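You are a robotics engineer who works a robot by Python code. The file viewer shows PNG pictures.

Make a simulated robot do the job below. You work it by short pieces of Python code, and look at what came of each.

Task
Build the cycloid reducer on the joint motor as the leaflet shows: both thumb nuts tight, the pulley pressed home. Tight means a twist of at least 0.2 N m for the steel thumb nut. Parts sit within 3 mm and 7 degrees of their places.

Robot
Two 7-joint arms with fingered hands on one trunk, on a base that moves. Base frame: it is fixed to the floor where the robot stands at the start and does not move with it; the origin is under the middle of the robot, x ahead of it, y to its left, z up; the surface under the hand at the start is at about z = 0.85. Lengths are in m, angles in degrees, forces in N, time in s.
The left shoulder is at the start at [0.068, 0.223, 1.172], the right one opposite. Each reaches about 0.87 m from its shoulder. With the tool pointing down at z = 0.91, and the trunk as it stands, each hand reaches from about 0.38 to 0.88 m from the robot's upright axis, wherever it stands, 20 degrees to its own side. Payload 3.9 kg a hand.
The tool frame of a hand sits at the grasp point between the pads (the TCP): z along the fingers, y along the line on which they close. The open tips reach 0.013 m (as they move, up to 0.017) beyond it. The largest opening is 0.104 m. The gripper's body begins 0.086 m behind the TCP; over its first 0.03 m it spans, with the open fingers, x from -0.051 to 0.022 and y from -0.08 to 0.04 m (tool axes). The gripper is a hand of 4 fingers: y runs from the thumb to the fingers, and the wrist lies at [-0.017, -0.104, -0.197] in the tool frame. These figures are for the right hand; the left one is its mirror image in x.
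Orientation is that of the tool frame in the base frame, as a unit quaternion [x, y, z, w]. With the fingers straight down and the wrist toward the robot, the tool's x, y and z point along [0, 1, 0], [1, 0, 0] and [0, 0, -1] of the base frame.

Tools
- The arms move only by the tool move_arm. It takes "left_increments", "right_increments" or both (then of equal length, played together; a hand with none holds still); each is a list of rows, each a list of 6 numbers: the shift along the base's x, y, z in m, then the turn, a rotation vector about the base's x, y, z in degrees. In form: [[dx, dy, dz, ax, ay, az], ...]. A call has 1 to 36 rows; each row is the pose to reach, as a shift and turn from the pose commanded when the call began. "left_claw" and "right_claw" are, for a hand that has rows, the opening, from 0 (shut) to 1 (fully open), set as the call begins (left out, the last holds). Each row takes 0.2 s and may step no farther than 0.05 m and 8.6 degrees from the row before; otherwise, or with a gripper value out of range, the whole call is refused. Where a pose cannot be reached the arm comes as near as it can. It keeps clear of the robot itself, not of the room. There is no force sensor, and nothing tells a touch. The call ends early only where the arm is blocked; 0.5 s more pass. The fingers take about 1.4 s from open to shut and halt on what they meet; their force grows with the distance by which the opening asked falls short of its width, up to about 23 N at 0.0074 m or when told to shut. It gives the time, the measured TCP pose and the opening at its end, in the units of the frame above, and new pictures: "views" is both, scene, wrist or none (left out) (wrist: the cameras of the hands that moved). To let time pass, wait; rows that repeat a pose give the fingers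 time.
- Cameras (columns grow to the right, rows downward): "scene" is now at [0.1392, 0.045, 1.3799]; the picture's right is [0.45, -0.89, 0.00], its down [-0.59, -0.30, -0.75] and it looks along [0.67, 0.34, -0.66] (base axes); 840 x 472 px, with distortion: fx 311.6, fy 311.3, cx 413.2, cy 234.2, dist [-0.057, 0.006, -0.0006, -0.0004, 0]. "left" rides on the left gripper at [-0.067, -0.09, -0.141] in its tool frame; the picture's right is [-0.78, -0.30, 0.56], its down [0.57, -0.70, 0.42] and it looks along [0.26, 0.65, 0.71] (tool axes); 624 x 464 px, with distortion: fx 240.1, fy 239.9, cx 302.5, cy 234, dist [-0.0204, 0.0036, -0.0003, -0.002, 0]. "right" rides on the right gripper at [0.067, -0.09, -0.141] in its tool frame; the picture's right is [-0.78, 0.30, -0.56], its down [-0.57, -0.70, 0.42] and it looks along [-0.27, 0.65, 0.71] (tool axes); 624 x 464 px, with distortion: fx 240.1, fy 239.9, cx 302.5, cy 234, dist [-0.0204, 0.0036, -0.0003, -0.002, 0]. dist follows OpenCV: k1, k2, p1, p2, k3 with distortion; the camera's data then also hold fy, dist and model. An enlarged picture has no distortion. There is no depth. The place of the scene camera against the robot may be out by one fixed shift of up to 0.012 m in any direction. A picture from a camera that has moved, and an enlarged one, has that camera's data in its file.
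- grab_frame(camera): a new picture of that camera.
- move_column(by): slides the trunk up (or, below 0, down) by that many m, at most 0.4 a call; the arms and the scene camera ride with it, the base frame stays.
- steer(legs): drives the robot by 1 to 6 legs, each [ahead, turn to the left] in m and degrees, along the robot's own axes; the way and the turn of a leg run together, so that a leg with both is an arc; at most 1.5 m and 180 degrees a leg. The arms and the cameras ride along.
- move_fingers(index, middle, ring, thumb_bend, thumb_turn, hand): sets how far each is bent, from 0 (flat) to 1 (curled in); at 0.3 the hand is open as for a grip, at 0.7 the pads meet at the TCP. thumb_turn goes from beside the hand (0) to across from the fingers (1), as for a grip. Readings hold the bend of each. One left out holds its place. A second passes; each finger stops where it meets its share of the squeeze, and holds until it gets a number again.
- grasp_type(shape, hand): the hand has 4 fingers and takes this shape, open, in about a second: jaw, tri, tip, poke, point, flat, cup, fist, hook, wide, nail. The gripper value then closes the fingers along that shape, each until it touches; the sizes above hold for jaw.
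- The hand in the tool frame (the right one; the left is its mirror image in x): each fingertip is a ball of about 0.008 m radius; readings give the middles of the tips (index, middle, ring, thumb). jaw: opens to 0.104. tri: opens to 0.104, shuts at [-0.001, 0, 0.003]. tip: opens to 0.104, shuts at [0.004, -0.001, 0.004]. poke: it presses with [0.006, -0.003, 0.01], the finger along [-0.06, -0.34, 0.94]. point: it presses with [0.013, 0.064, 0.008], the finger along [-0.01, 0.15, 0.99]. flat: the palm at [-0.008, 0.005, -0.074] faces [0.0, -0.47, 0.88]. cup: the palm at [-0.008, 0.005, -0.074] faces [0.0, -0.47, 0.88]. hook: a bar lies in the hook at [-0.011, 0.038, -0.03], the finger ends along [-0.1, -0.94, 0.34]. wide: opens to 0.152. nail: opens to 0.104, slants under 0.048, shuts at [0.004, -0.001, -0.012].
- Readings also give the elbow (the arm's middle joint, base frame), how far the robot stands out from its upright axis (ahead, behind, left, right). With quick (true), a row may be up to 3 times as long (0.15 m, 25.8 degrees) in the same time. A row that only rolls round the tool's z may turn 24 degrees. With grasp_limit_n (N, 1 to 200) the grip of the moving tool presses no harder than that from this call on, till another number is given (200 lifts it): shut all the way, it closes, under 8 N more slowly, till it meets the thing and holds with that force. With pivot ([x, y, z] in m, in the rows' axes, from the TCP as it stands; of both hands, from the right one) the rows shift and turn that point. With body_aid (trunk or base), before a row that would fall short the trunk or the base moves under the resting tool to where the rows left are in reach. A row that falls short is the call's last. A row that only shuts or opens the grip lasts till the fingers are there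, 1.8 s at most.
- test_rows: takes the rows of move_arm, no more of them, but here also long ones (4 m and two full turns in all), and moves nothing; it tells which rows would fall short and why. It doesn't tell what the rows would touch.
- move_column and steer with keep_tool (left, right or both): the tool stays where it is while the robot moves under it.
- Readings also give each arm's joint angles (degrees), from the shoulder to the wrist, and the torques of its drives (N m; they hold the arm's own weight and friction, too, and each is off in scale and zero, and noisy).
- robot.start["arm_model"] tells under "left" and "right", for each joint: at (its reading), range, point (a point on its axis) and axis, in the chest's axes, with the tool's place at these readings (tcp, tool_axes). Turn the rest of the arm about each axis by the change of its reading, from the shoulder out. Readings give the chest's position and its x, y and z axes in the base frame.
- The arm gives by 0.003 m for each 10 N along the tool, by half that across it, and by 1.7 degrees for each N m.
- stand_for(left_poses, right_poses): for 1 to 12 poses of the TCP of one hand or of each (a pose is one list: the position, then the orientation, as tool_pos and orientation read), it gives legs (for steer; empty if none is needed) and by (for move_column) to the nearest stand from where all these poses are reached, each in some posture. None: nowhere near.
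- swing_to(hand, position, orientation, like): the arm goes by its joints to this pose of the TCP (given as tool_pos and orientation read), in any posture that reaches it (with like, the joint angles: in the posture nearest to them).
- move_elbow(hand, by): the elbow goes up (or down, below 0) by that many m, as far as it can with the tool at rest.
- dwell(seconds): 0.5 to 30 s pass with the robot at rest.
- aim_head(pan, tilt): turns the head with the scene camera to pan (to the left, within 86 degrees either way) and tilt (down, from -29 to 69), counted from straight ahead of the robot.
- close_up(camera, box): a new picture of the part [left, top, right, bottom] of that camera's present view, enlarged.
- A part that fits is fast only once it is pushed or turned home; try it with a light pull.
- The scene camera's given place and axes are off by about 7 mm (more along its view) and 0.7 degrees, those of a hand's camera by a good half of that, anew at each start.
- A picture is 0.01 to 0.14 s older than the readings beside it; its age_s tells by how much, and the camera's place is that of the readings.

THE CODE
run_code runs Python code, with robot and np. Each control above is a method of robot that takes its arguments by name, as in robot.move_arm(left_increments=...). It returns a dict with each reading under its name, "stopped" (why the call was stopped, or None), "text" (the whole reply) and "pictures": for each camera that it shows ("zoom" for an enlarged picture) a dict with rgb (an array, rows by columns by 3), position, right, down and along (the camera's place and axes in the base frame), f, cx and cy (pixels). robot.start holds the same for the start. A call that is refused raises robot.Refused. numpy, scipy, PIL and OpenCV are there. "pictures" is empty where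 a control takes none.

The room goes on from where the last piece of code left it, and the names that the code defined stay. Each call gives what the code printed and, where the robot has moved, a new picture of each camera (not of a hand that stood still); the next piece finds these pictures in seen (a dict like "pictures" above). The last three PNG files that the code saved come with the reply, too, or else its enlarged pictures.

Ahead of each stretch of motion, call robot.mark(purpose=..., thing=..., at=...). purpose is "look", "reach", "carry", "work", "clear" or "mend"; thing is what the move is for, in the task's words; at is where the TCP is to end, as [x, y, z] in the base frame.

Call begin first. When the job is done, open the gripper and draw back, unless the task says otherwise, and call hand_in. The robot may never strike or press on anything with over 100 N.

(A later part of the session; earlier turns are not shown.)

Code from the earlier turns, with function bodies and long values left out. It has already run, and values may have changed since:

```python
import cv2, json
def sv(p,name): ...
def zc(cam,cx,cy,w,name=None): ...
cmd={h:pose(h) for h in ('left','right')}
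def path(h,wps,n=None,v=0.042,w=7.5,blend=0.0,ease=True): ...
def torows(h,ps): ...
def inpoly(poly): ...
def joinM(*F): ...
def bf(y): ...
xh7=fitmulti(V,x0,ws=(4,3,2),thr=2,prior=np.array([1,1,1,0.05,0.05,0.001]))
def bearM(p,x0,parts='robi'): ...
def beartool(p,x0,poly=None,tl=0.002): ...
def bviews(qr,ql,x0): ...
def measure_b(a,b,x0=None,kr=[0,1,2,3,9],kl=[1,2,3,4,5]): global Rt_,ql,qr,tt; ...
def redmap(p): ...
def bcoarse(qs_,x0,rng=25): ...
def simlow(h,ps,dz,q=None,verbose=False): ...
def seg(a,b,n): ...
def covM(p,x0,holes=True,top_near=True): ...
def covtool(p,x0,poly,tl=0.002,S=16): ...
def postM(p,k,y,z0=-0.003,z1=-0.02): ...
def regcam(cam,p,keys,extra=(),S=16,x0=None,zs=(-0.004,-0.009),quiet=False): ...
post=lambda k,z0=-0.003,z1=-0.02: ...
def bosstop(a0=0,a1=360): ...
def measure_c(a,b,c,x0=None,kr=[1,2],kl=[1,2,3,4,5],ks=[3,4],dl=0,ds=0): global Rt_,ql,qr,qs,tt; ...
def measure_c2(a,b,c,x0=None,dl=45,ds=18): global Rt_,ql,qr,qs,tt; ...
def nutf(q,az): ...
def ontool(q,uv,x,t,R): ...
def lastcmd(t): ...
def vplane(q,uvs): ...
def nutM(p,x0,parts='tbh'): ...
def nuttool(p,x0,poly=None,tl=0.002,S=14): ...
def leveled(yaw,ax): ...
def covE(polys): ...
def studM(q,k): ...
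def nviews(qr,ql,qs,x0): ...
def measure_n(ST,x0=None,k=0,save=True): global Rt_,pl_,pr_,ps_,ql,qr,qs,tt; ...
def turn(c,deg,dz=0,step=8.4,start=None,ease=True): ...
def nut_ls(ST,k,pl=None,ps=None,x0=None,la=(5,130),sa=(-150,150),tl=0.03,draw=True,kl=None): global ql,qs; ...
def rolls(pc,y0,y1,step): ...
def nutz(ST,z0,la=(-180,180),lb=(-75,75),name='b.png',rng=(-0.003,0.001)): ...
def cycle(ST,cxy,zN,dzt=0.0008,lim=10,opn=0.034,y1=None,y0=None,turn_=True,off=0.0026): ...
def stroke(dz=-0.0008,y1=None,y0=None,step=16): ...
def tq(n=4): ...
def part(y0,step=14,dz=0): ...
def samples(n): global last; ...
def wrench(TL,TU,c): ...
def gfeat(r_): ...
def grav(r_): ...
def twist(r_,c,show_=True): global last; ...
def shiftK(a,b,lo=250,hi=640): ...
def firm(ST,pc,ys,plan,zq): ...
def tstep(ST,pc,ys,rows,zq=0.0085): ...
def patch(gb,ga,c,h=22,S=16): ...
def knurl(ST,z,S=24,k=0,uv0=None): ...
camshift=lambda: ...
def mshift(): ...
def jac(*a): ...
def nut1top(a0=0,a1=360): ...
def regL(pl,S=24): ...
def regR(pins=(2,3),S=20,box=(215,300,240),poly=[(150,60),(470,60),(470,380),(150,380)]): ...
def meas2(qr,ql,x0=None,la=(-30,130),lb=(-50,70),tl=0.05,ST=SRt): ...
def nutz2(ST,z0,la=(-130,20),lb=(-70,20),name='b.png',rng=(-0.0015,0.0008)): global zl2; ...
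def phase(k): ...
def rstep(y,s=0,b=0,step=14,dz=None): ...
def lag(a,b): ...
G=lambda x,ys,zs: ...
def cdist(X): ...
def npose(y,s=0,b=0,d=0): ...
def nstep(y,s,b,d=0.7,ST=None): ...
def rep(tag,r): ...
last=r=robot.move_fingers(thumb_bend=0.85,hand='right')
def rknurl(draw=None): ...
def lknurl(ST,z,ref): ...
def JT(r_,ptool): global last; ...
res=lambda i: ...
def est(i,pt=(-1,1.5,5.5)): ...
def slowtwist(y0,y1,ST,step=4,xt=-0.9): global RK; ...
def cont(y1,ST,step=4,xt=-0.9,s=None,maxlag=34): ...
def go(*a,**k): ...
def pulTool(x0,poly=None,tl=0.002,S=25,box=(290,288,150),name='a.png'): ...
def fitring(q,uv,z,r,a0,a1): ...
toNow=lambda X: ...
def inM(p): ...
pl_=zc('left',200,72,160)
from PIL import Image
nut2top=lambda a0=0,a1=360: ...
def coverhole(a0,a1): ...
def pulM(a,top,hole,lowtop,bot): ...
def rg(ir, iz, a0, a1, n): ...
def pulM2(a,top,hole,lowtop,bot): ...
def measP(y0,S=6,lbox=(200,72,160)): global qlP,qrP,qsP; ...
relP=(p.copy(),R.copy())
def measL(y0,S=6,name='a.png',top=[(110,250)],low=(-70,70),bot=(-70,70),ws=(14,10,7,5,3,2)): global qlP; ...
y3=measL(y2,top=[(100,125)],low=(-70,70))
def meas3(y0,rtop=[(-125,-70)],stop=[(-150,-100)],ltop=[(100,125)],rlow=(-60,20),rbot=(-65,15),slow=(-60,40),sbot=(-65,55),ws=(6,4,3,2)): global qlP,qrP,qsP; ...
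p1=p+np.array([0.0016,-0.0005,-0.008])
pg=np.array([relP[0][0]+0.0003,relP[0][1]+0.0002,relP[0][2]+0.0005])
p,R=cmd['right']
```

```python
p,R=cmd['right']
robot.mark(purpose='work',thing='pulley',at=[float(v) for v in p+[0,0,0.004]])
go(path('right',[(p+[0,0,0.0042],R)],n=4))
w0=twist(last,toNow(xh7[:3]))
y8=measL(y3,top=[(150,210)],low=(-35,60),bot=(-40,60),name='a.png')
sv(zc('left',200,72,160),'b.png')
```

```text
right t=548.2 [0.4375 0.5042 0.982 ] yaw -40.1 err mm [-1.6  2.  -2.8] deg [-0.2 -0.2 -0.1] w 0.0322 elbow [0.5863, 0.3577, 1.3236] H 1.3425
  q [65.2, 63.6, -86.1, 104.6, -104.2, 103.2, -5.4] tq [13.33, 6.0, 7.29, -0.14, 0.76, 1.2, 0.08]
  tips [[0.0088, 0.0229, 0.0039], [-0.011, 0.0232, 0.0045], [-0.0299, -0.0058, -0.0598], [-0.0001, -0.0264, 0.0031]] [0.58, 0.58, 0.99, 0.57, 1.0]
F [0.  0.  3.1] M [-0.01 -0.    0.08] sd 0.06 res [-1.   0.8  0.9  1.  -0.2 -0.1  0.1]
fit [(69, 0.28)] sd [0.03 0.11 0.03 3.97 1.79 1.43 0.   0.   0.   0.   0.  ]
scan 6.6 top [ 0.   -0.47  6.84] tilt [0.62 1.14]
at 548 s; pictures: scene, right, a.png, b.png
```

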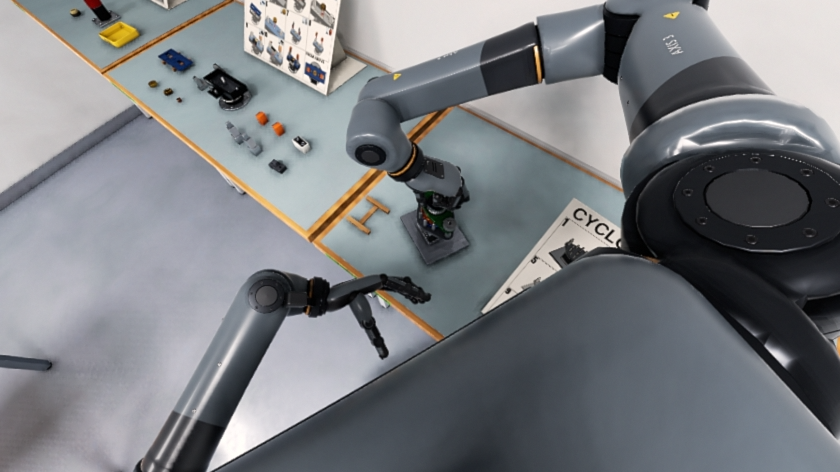

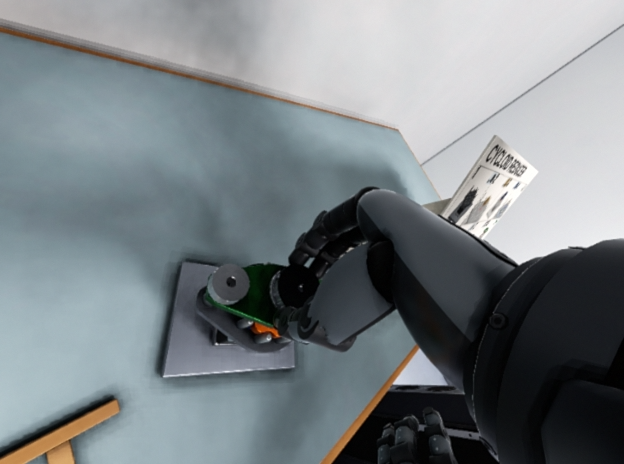

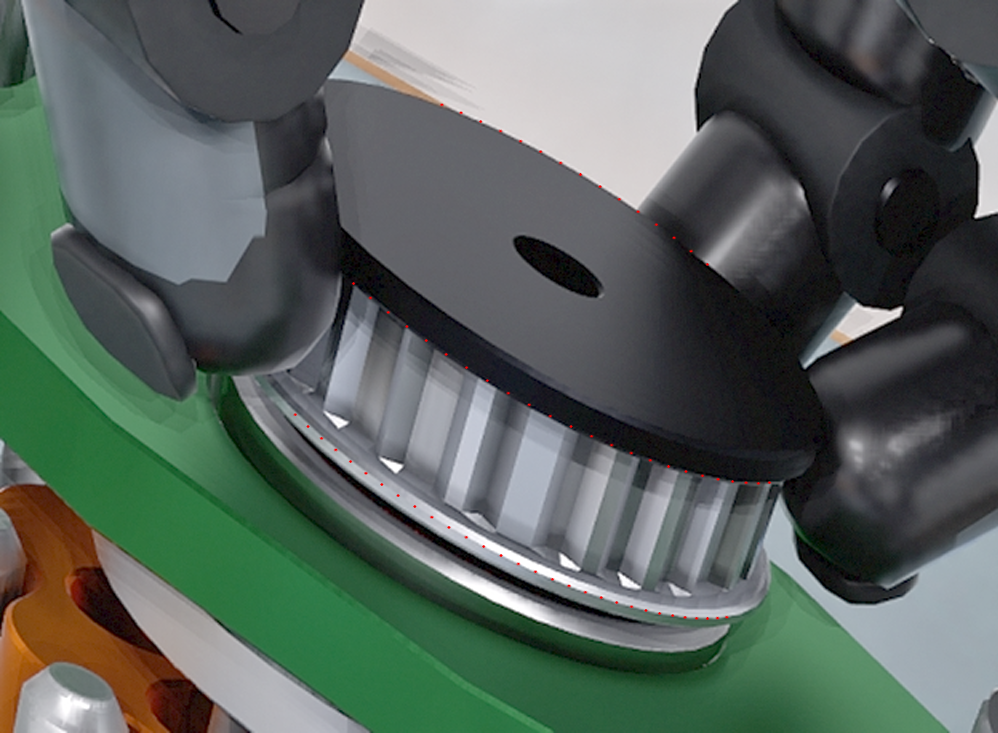

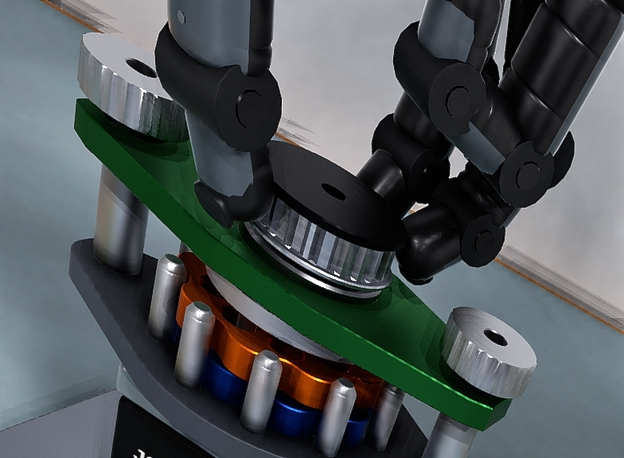

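```python
p,R=cmd['right']
robot.mark(purpose='carry',thing='pulley',at=[float(v) for v in p-[0,0,0.0047]])
go(path('right',[(p+[-0.0002,0,-0.0047],R)],n=5))
w0=twist(last,toNow(xh7[:3]))
y9=measL(y3,top=[(150,210)],low=(-35,60),bot=(-40,60),name='a.png')
sv(zc('left',200,72,160),'b.png')
```

```text
right t=549.3 [0.4377 0.5045 0.9777] yaw -40.1 err mm [-1.2  2.3 -2.4] deg [-0.2 -0.2 -0.1] w 0.0325 elbow [0.584, 0.3592, 1.322] H 1.3426
  q [64.9, 63.0, -86.2, 103.9, -104.5, 102.9, -5.4] tq [12.21, 5.84, 6.9, -0.2, 0.57, 0.84, 0.13]
  tips [[0.0091, 0.022, 0.0035], [-0.011, 0.0232, 0.0045], [-0.0299, -0.0058, -0.0598], [0.0, -0.0256, 0.003]] [0.58, 0.58, 0.99, 0.57, 1.0]
F [ 0.2  0.4 -0.1] M [-0.   -0.    0.01] sd 0.06 res [-0.4  0.8  0.4  0.5 -0.  -0.1 -0. ]
fit [(69, 0.24)] sd [0.03 0.11 0.03 3.98 1.68 1.43 0.   0.   0.   0.   0.  ]
scan 3.8 top [0.   0.25 3.54] tilt [-0.62  0.67]
at 549 s; pictures: scene, right, a.png, b.png
```

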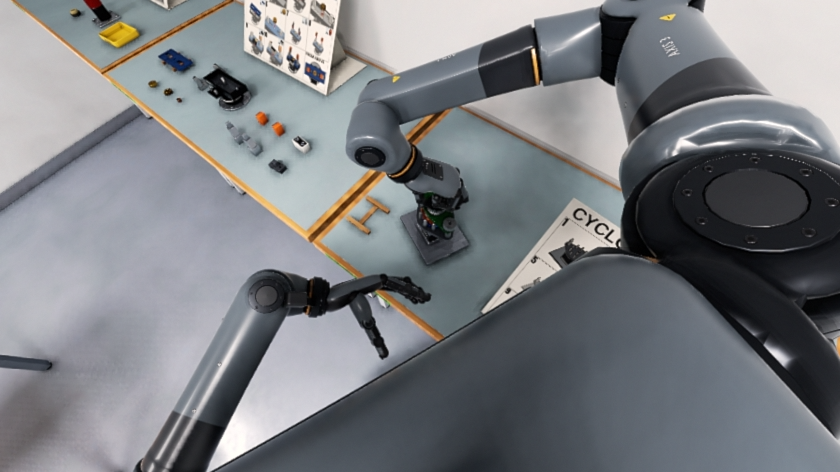

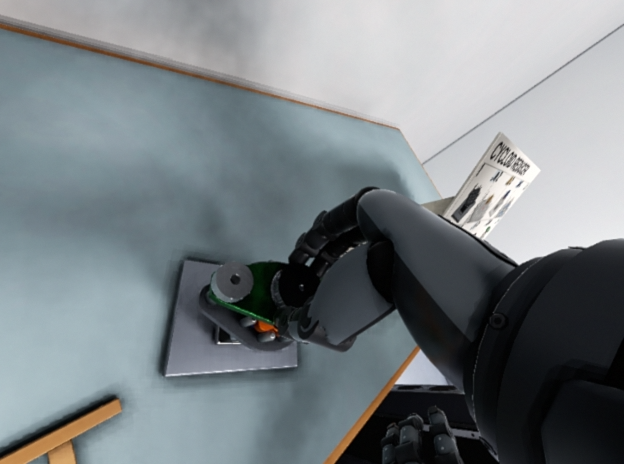

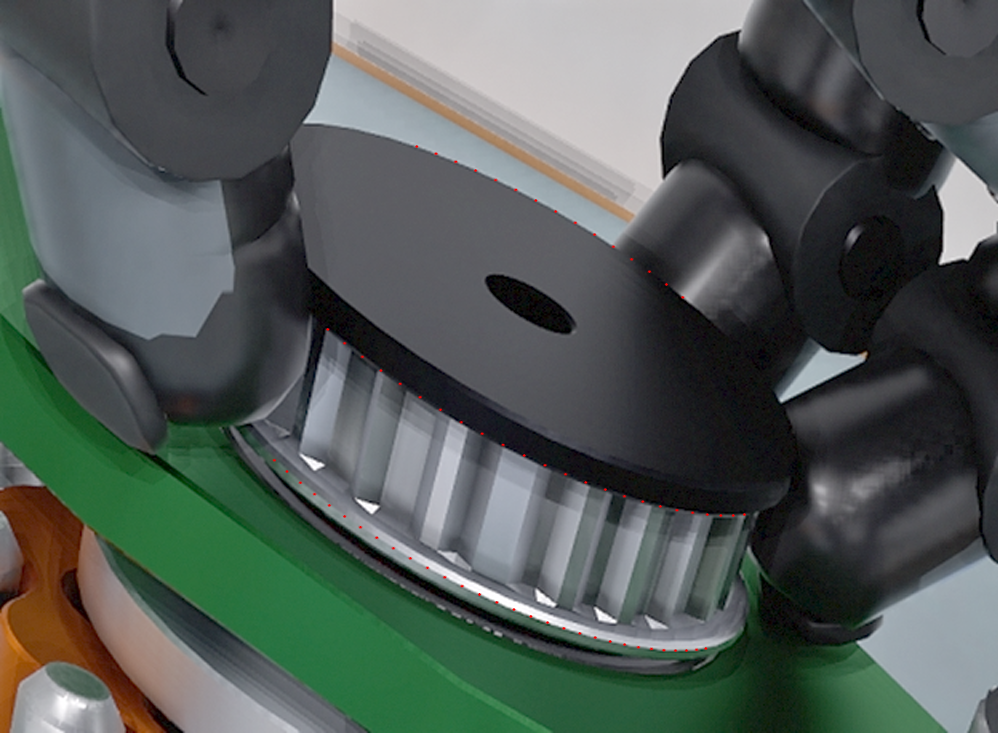

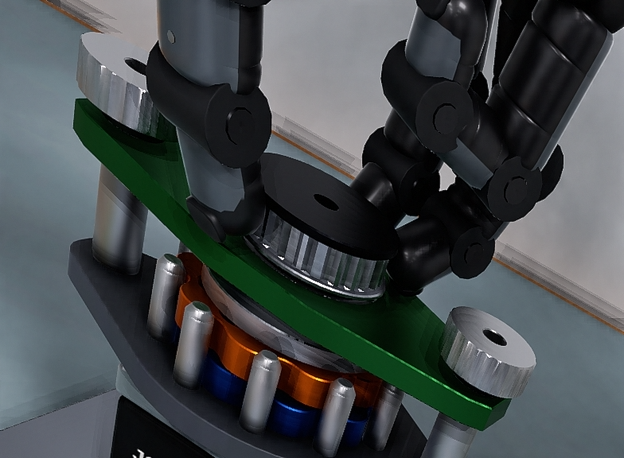

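```python
p,R=cmd['right']
pe=p+np.array([-0.015,-0.045,0.125])
ps=[(p,R),(p+[0,0,0.001],R),(p+[0,0,0.005],R)]
keep=cmd['right'];cmd['right']=ps[-1]
ps+=path('right',[(p+[0,0,0.05],R),(pe,R)],v=0.028,blend=0.8);cmd['right']=keep
t=robot.test_rows(right_increments=torows('right',ps));print(t['text'][:400],len(ps))
robot.mark(purpose='clear',thing='pulley',at=[float(v) for v in pe])
go(ps,claw=1.0,grasp_limit_n=200)
yF=measL(y3,name='a.png')
sv(zc('left',200,80,170),'b.png')
sv(zc('scene',433,215,110),'c.png')
```

```text
every row is in reach
right fingertips at the last pose, as now bent (base frame): [[0.445, 0.452, 1.099], [0.433, 0.436, 1.099], [0.399, 0.44, 1.163], [0.402, 0.476, 1.1]] 12
right t=553.3 [0.4227 0.4585 1.1033] yaw -40.1 err mm [-1.2  1.3 -1.8] deg [-0.1 -0.2 -0.1] w 0.1042 elbow [0.5975, 0.3294, 1.4105] H 1.3462
  q [82.5, 76.1, -90.4, 122.3, -89.0, 108.1, -0.1] tq [10.54, 4.16, 6.71, -1.12, 0.8, 0.91, 0.05]
  tips [[0.0116, 0.0588, 0.0026], [-0.0108, 0.0587, 0.0037], [-0.0295, -0.007, -0.0544], [0.0, -0.0617, 0.0007]] [0.3, 0.3, 0.95, 0.29, 0.98]
fit [(89, 0.29)] sd [0.03 0.06 0.02 2.2  1.35 1.43 0.   0.   0.   0.   0.  ]
scan 3.4 top [ 0.   -0.08  3.38] tilt [-0.11  0.25]
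at 553 s; pictures: scene, right, a.png, b.png, c.png
```

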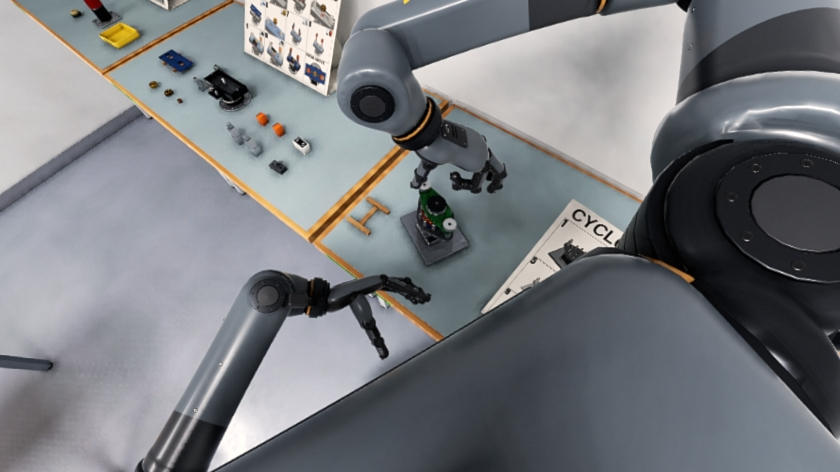

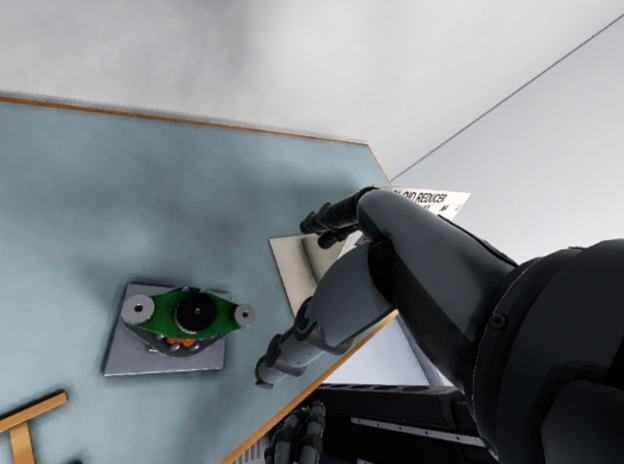

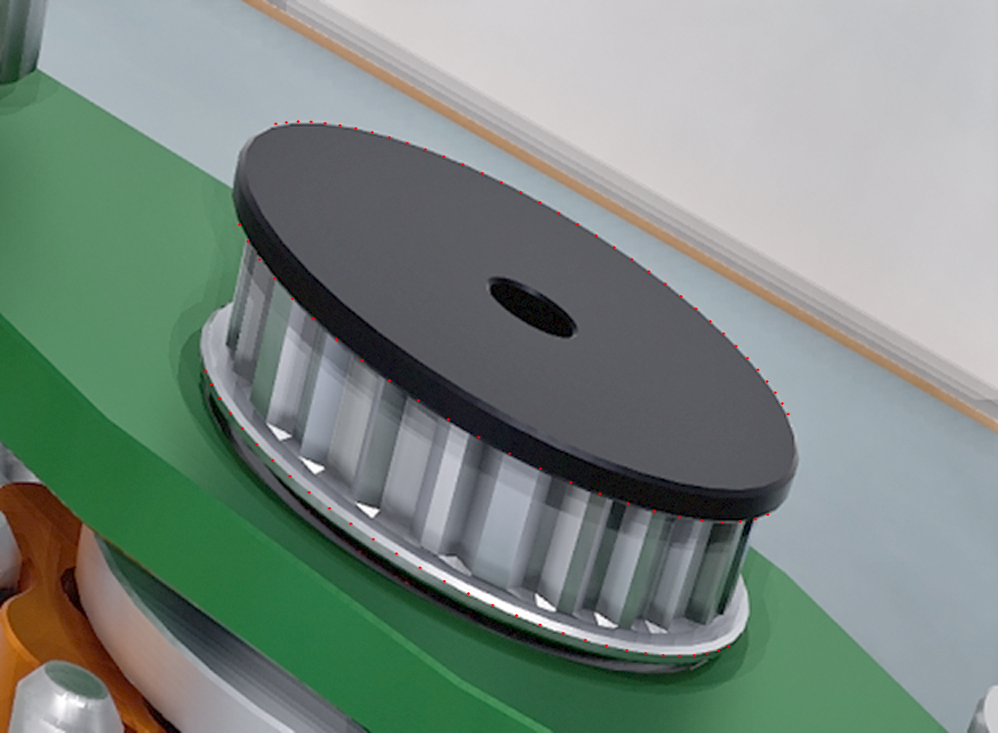

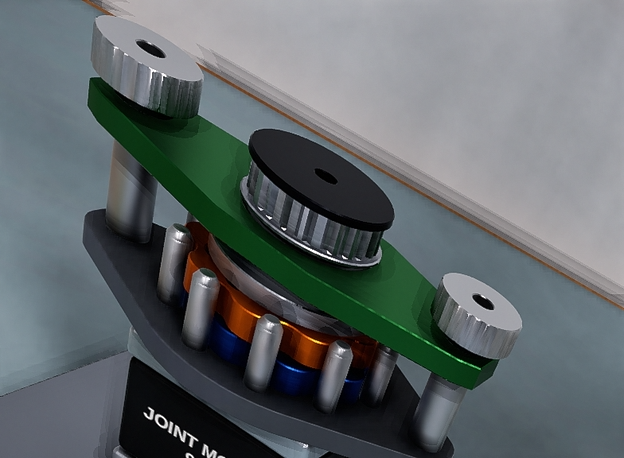

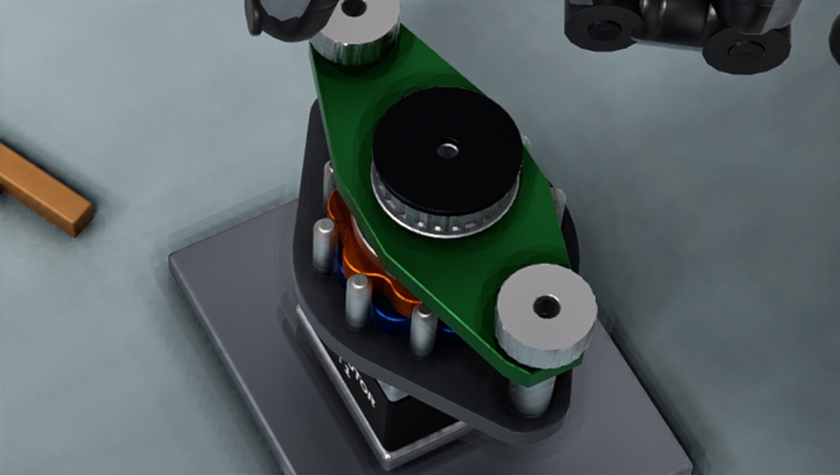

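```python
pn=zc('left',200,72,160)
a=pl_['rgb'];b=pn['rgb']
ga=cv2.cvtColor(a,cv2.COLOR_RGB2GRAY).astype(np.float32);gb=cv2.cvtColor(b,cv2.COLOR_RGB2GRAY).astype(np.float32)
def shiftof(x,y,h=22,S=8):
    t=ga[y-h:y+h,x-h:x+h];s=gb[max(0,y-h-S):y+h+S,x-h-S:x+h+S];m=cv2.matchTemplate(s,t,cv2.TM_CCOEFF_NORMED);m=cv2.resize(m,None,fx=10,fy=10,interpolation=cv2.INTER_CUBIC)
    j,i=np.unravel_index(m.argmax(),m.shape);return round((i+0.5)/10-0.5-S,1),round((j+0.5)/10-0.5-S,1),round(float(m.max()),2)
for n,(x,y) in dict(pin=(170,265),pin2=(266,362),hubL=(222,285),hubM=(275,330),orange=(230,340),blue=(225,385),nut1=(140,70),nut2=(492,338),cover=(85,110),cover2=(490,415)).items():print(n,shiftof(x,y,h=16))
Image.fromarray(np.hstack([cv2.resize(im[220:440,130:420],None,fx=2.4,fy=2.4,interpolation=cv2.INTER_CUBIC) for im in (a,b)])).save('a.png')
sv(zc('scene',420,235,330),'b.png')
sv(zc('right',187,325,170),'c.png')
```

```text
pin (np.float64(-0.3), np.float64(-0.8), 0.99)
pin2 (np.float64(-0.2), np.float64(-0.7), 0.99)
hubL (np.float64(-1.2), np.float64(-1.3), 0.99)
hubM (np.float64(-0.5), np.float64(-1.0), 0.98)
orange (np.float64(-0.7), np.float64(-0.7), 0.98)
blue (np.float64(-2.4), np.float64(-1.7), 0.98)
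nut1 (np.float64(-0.2), np.float64(-1.0), 0.97)
nut2 (np.float64(-0.1), np.float64(-0.5), 0.99)
cover (np.float64(-0.4), np.float64(-1.0), 0.99)
cover2 (np.float64(0.2), np.float64(-0.4), 0.98)
at 553 s; pictures: a.png, b.png, c.png
```

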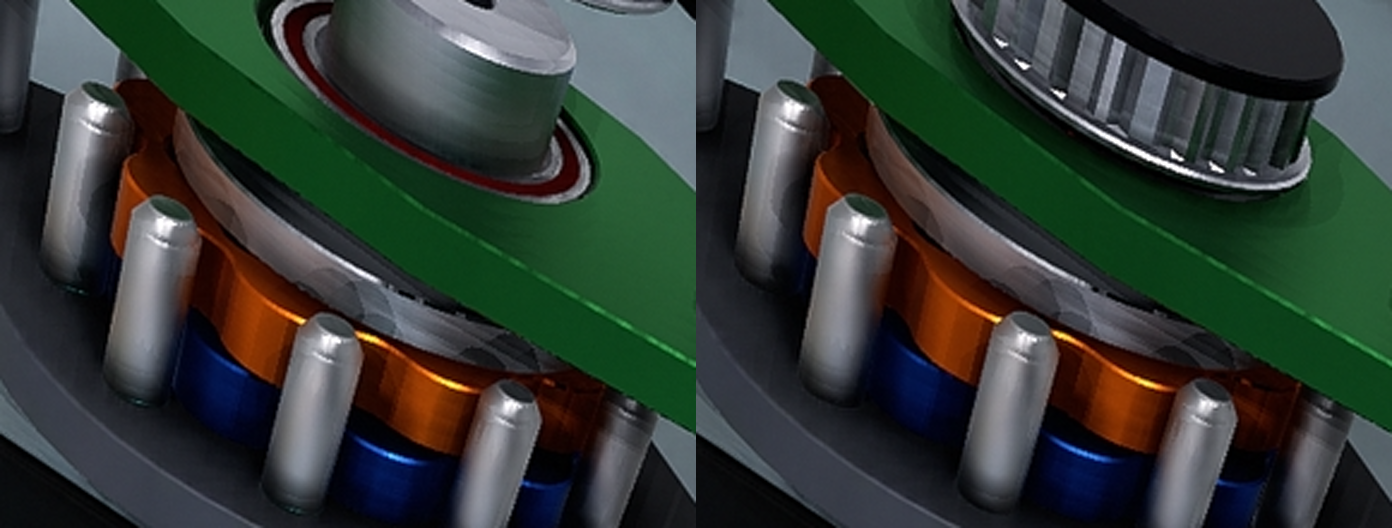

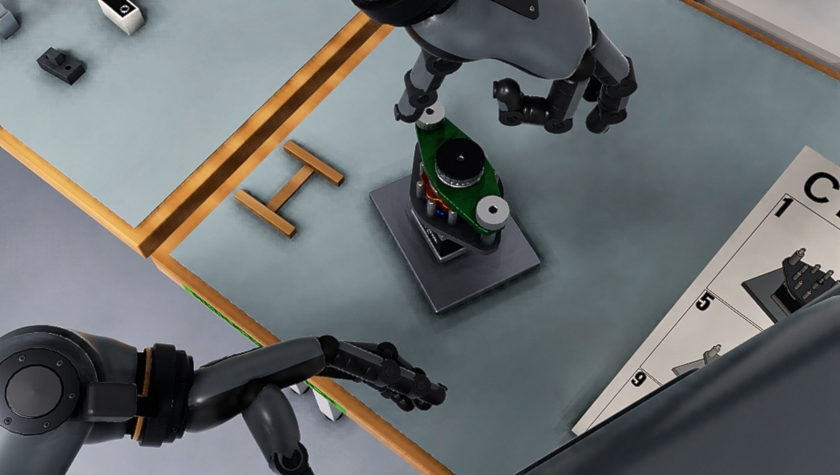

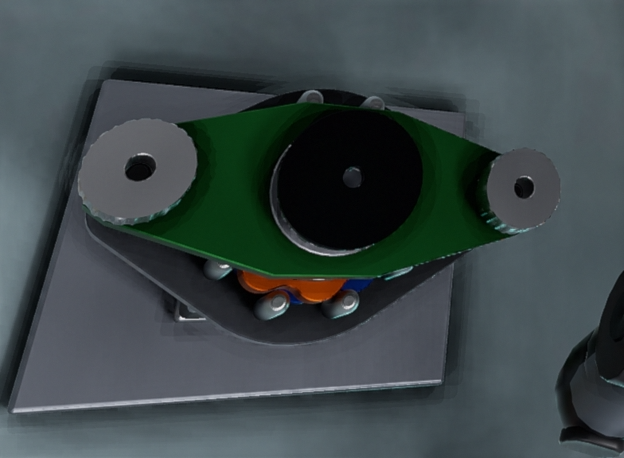

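Request:
hand_in()

```text
Handed in.
```

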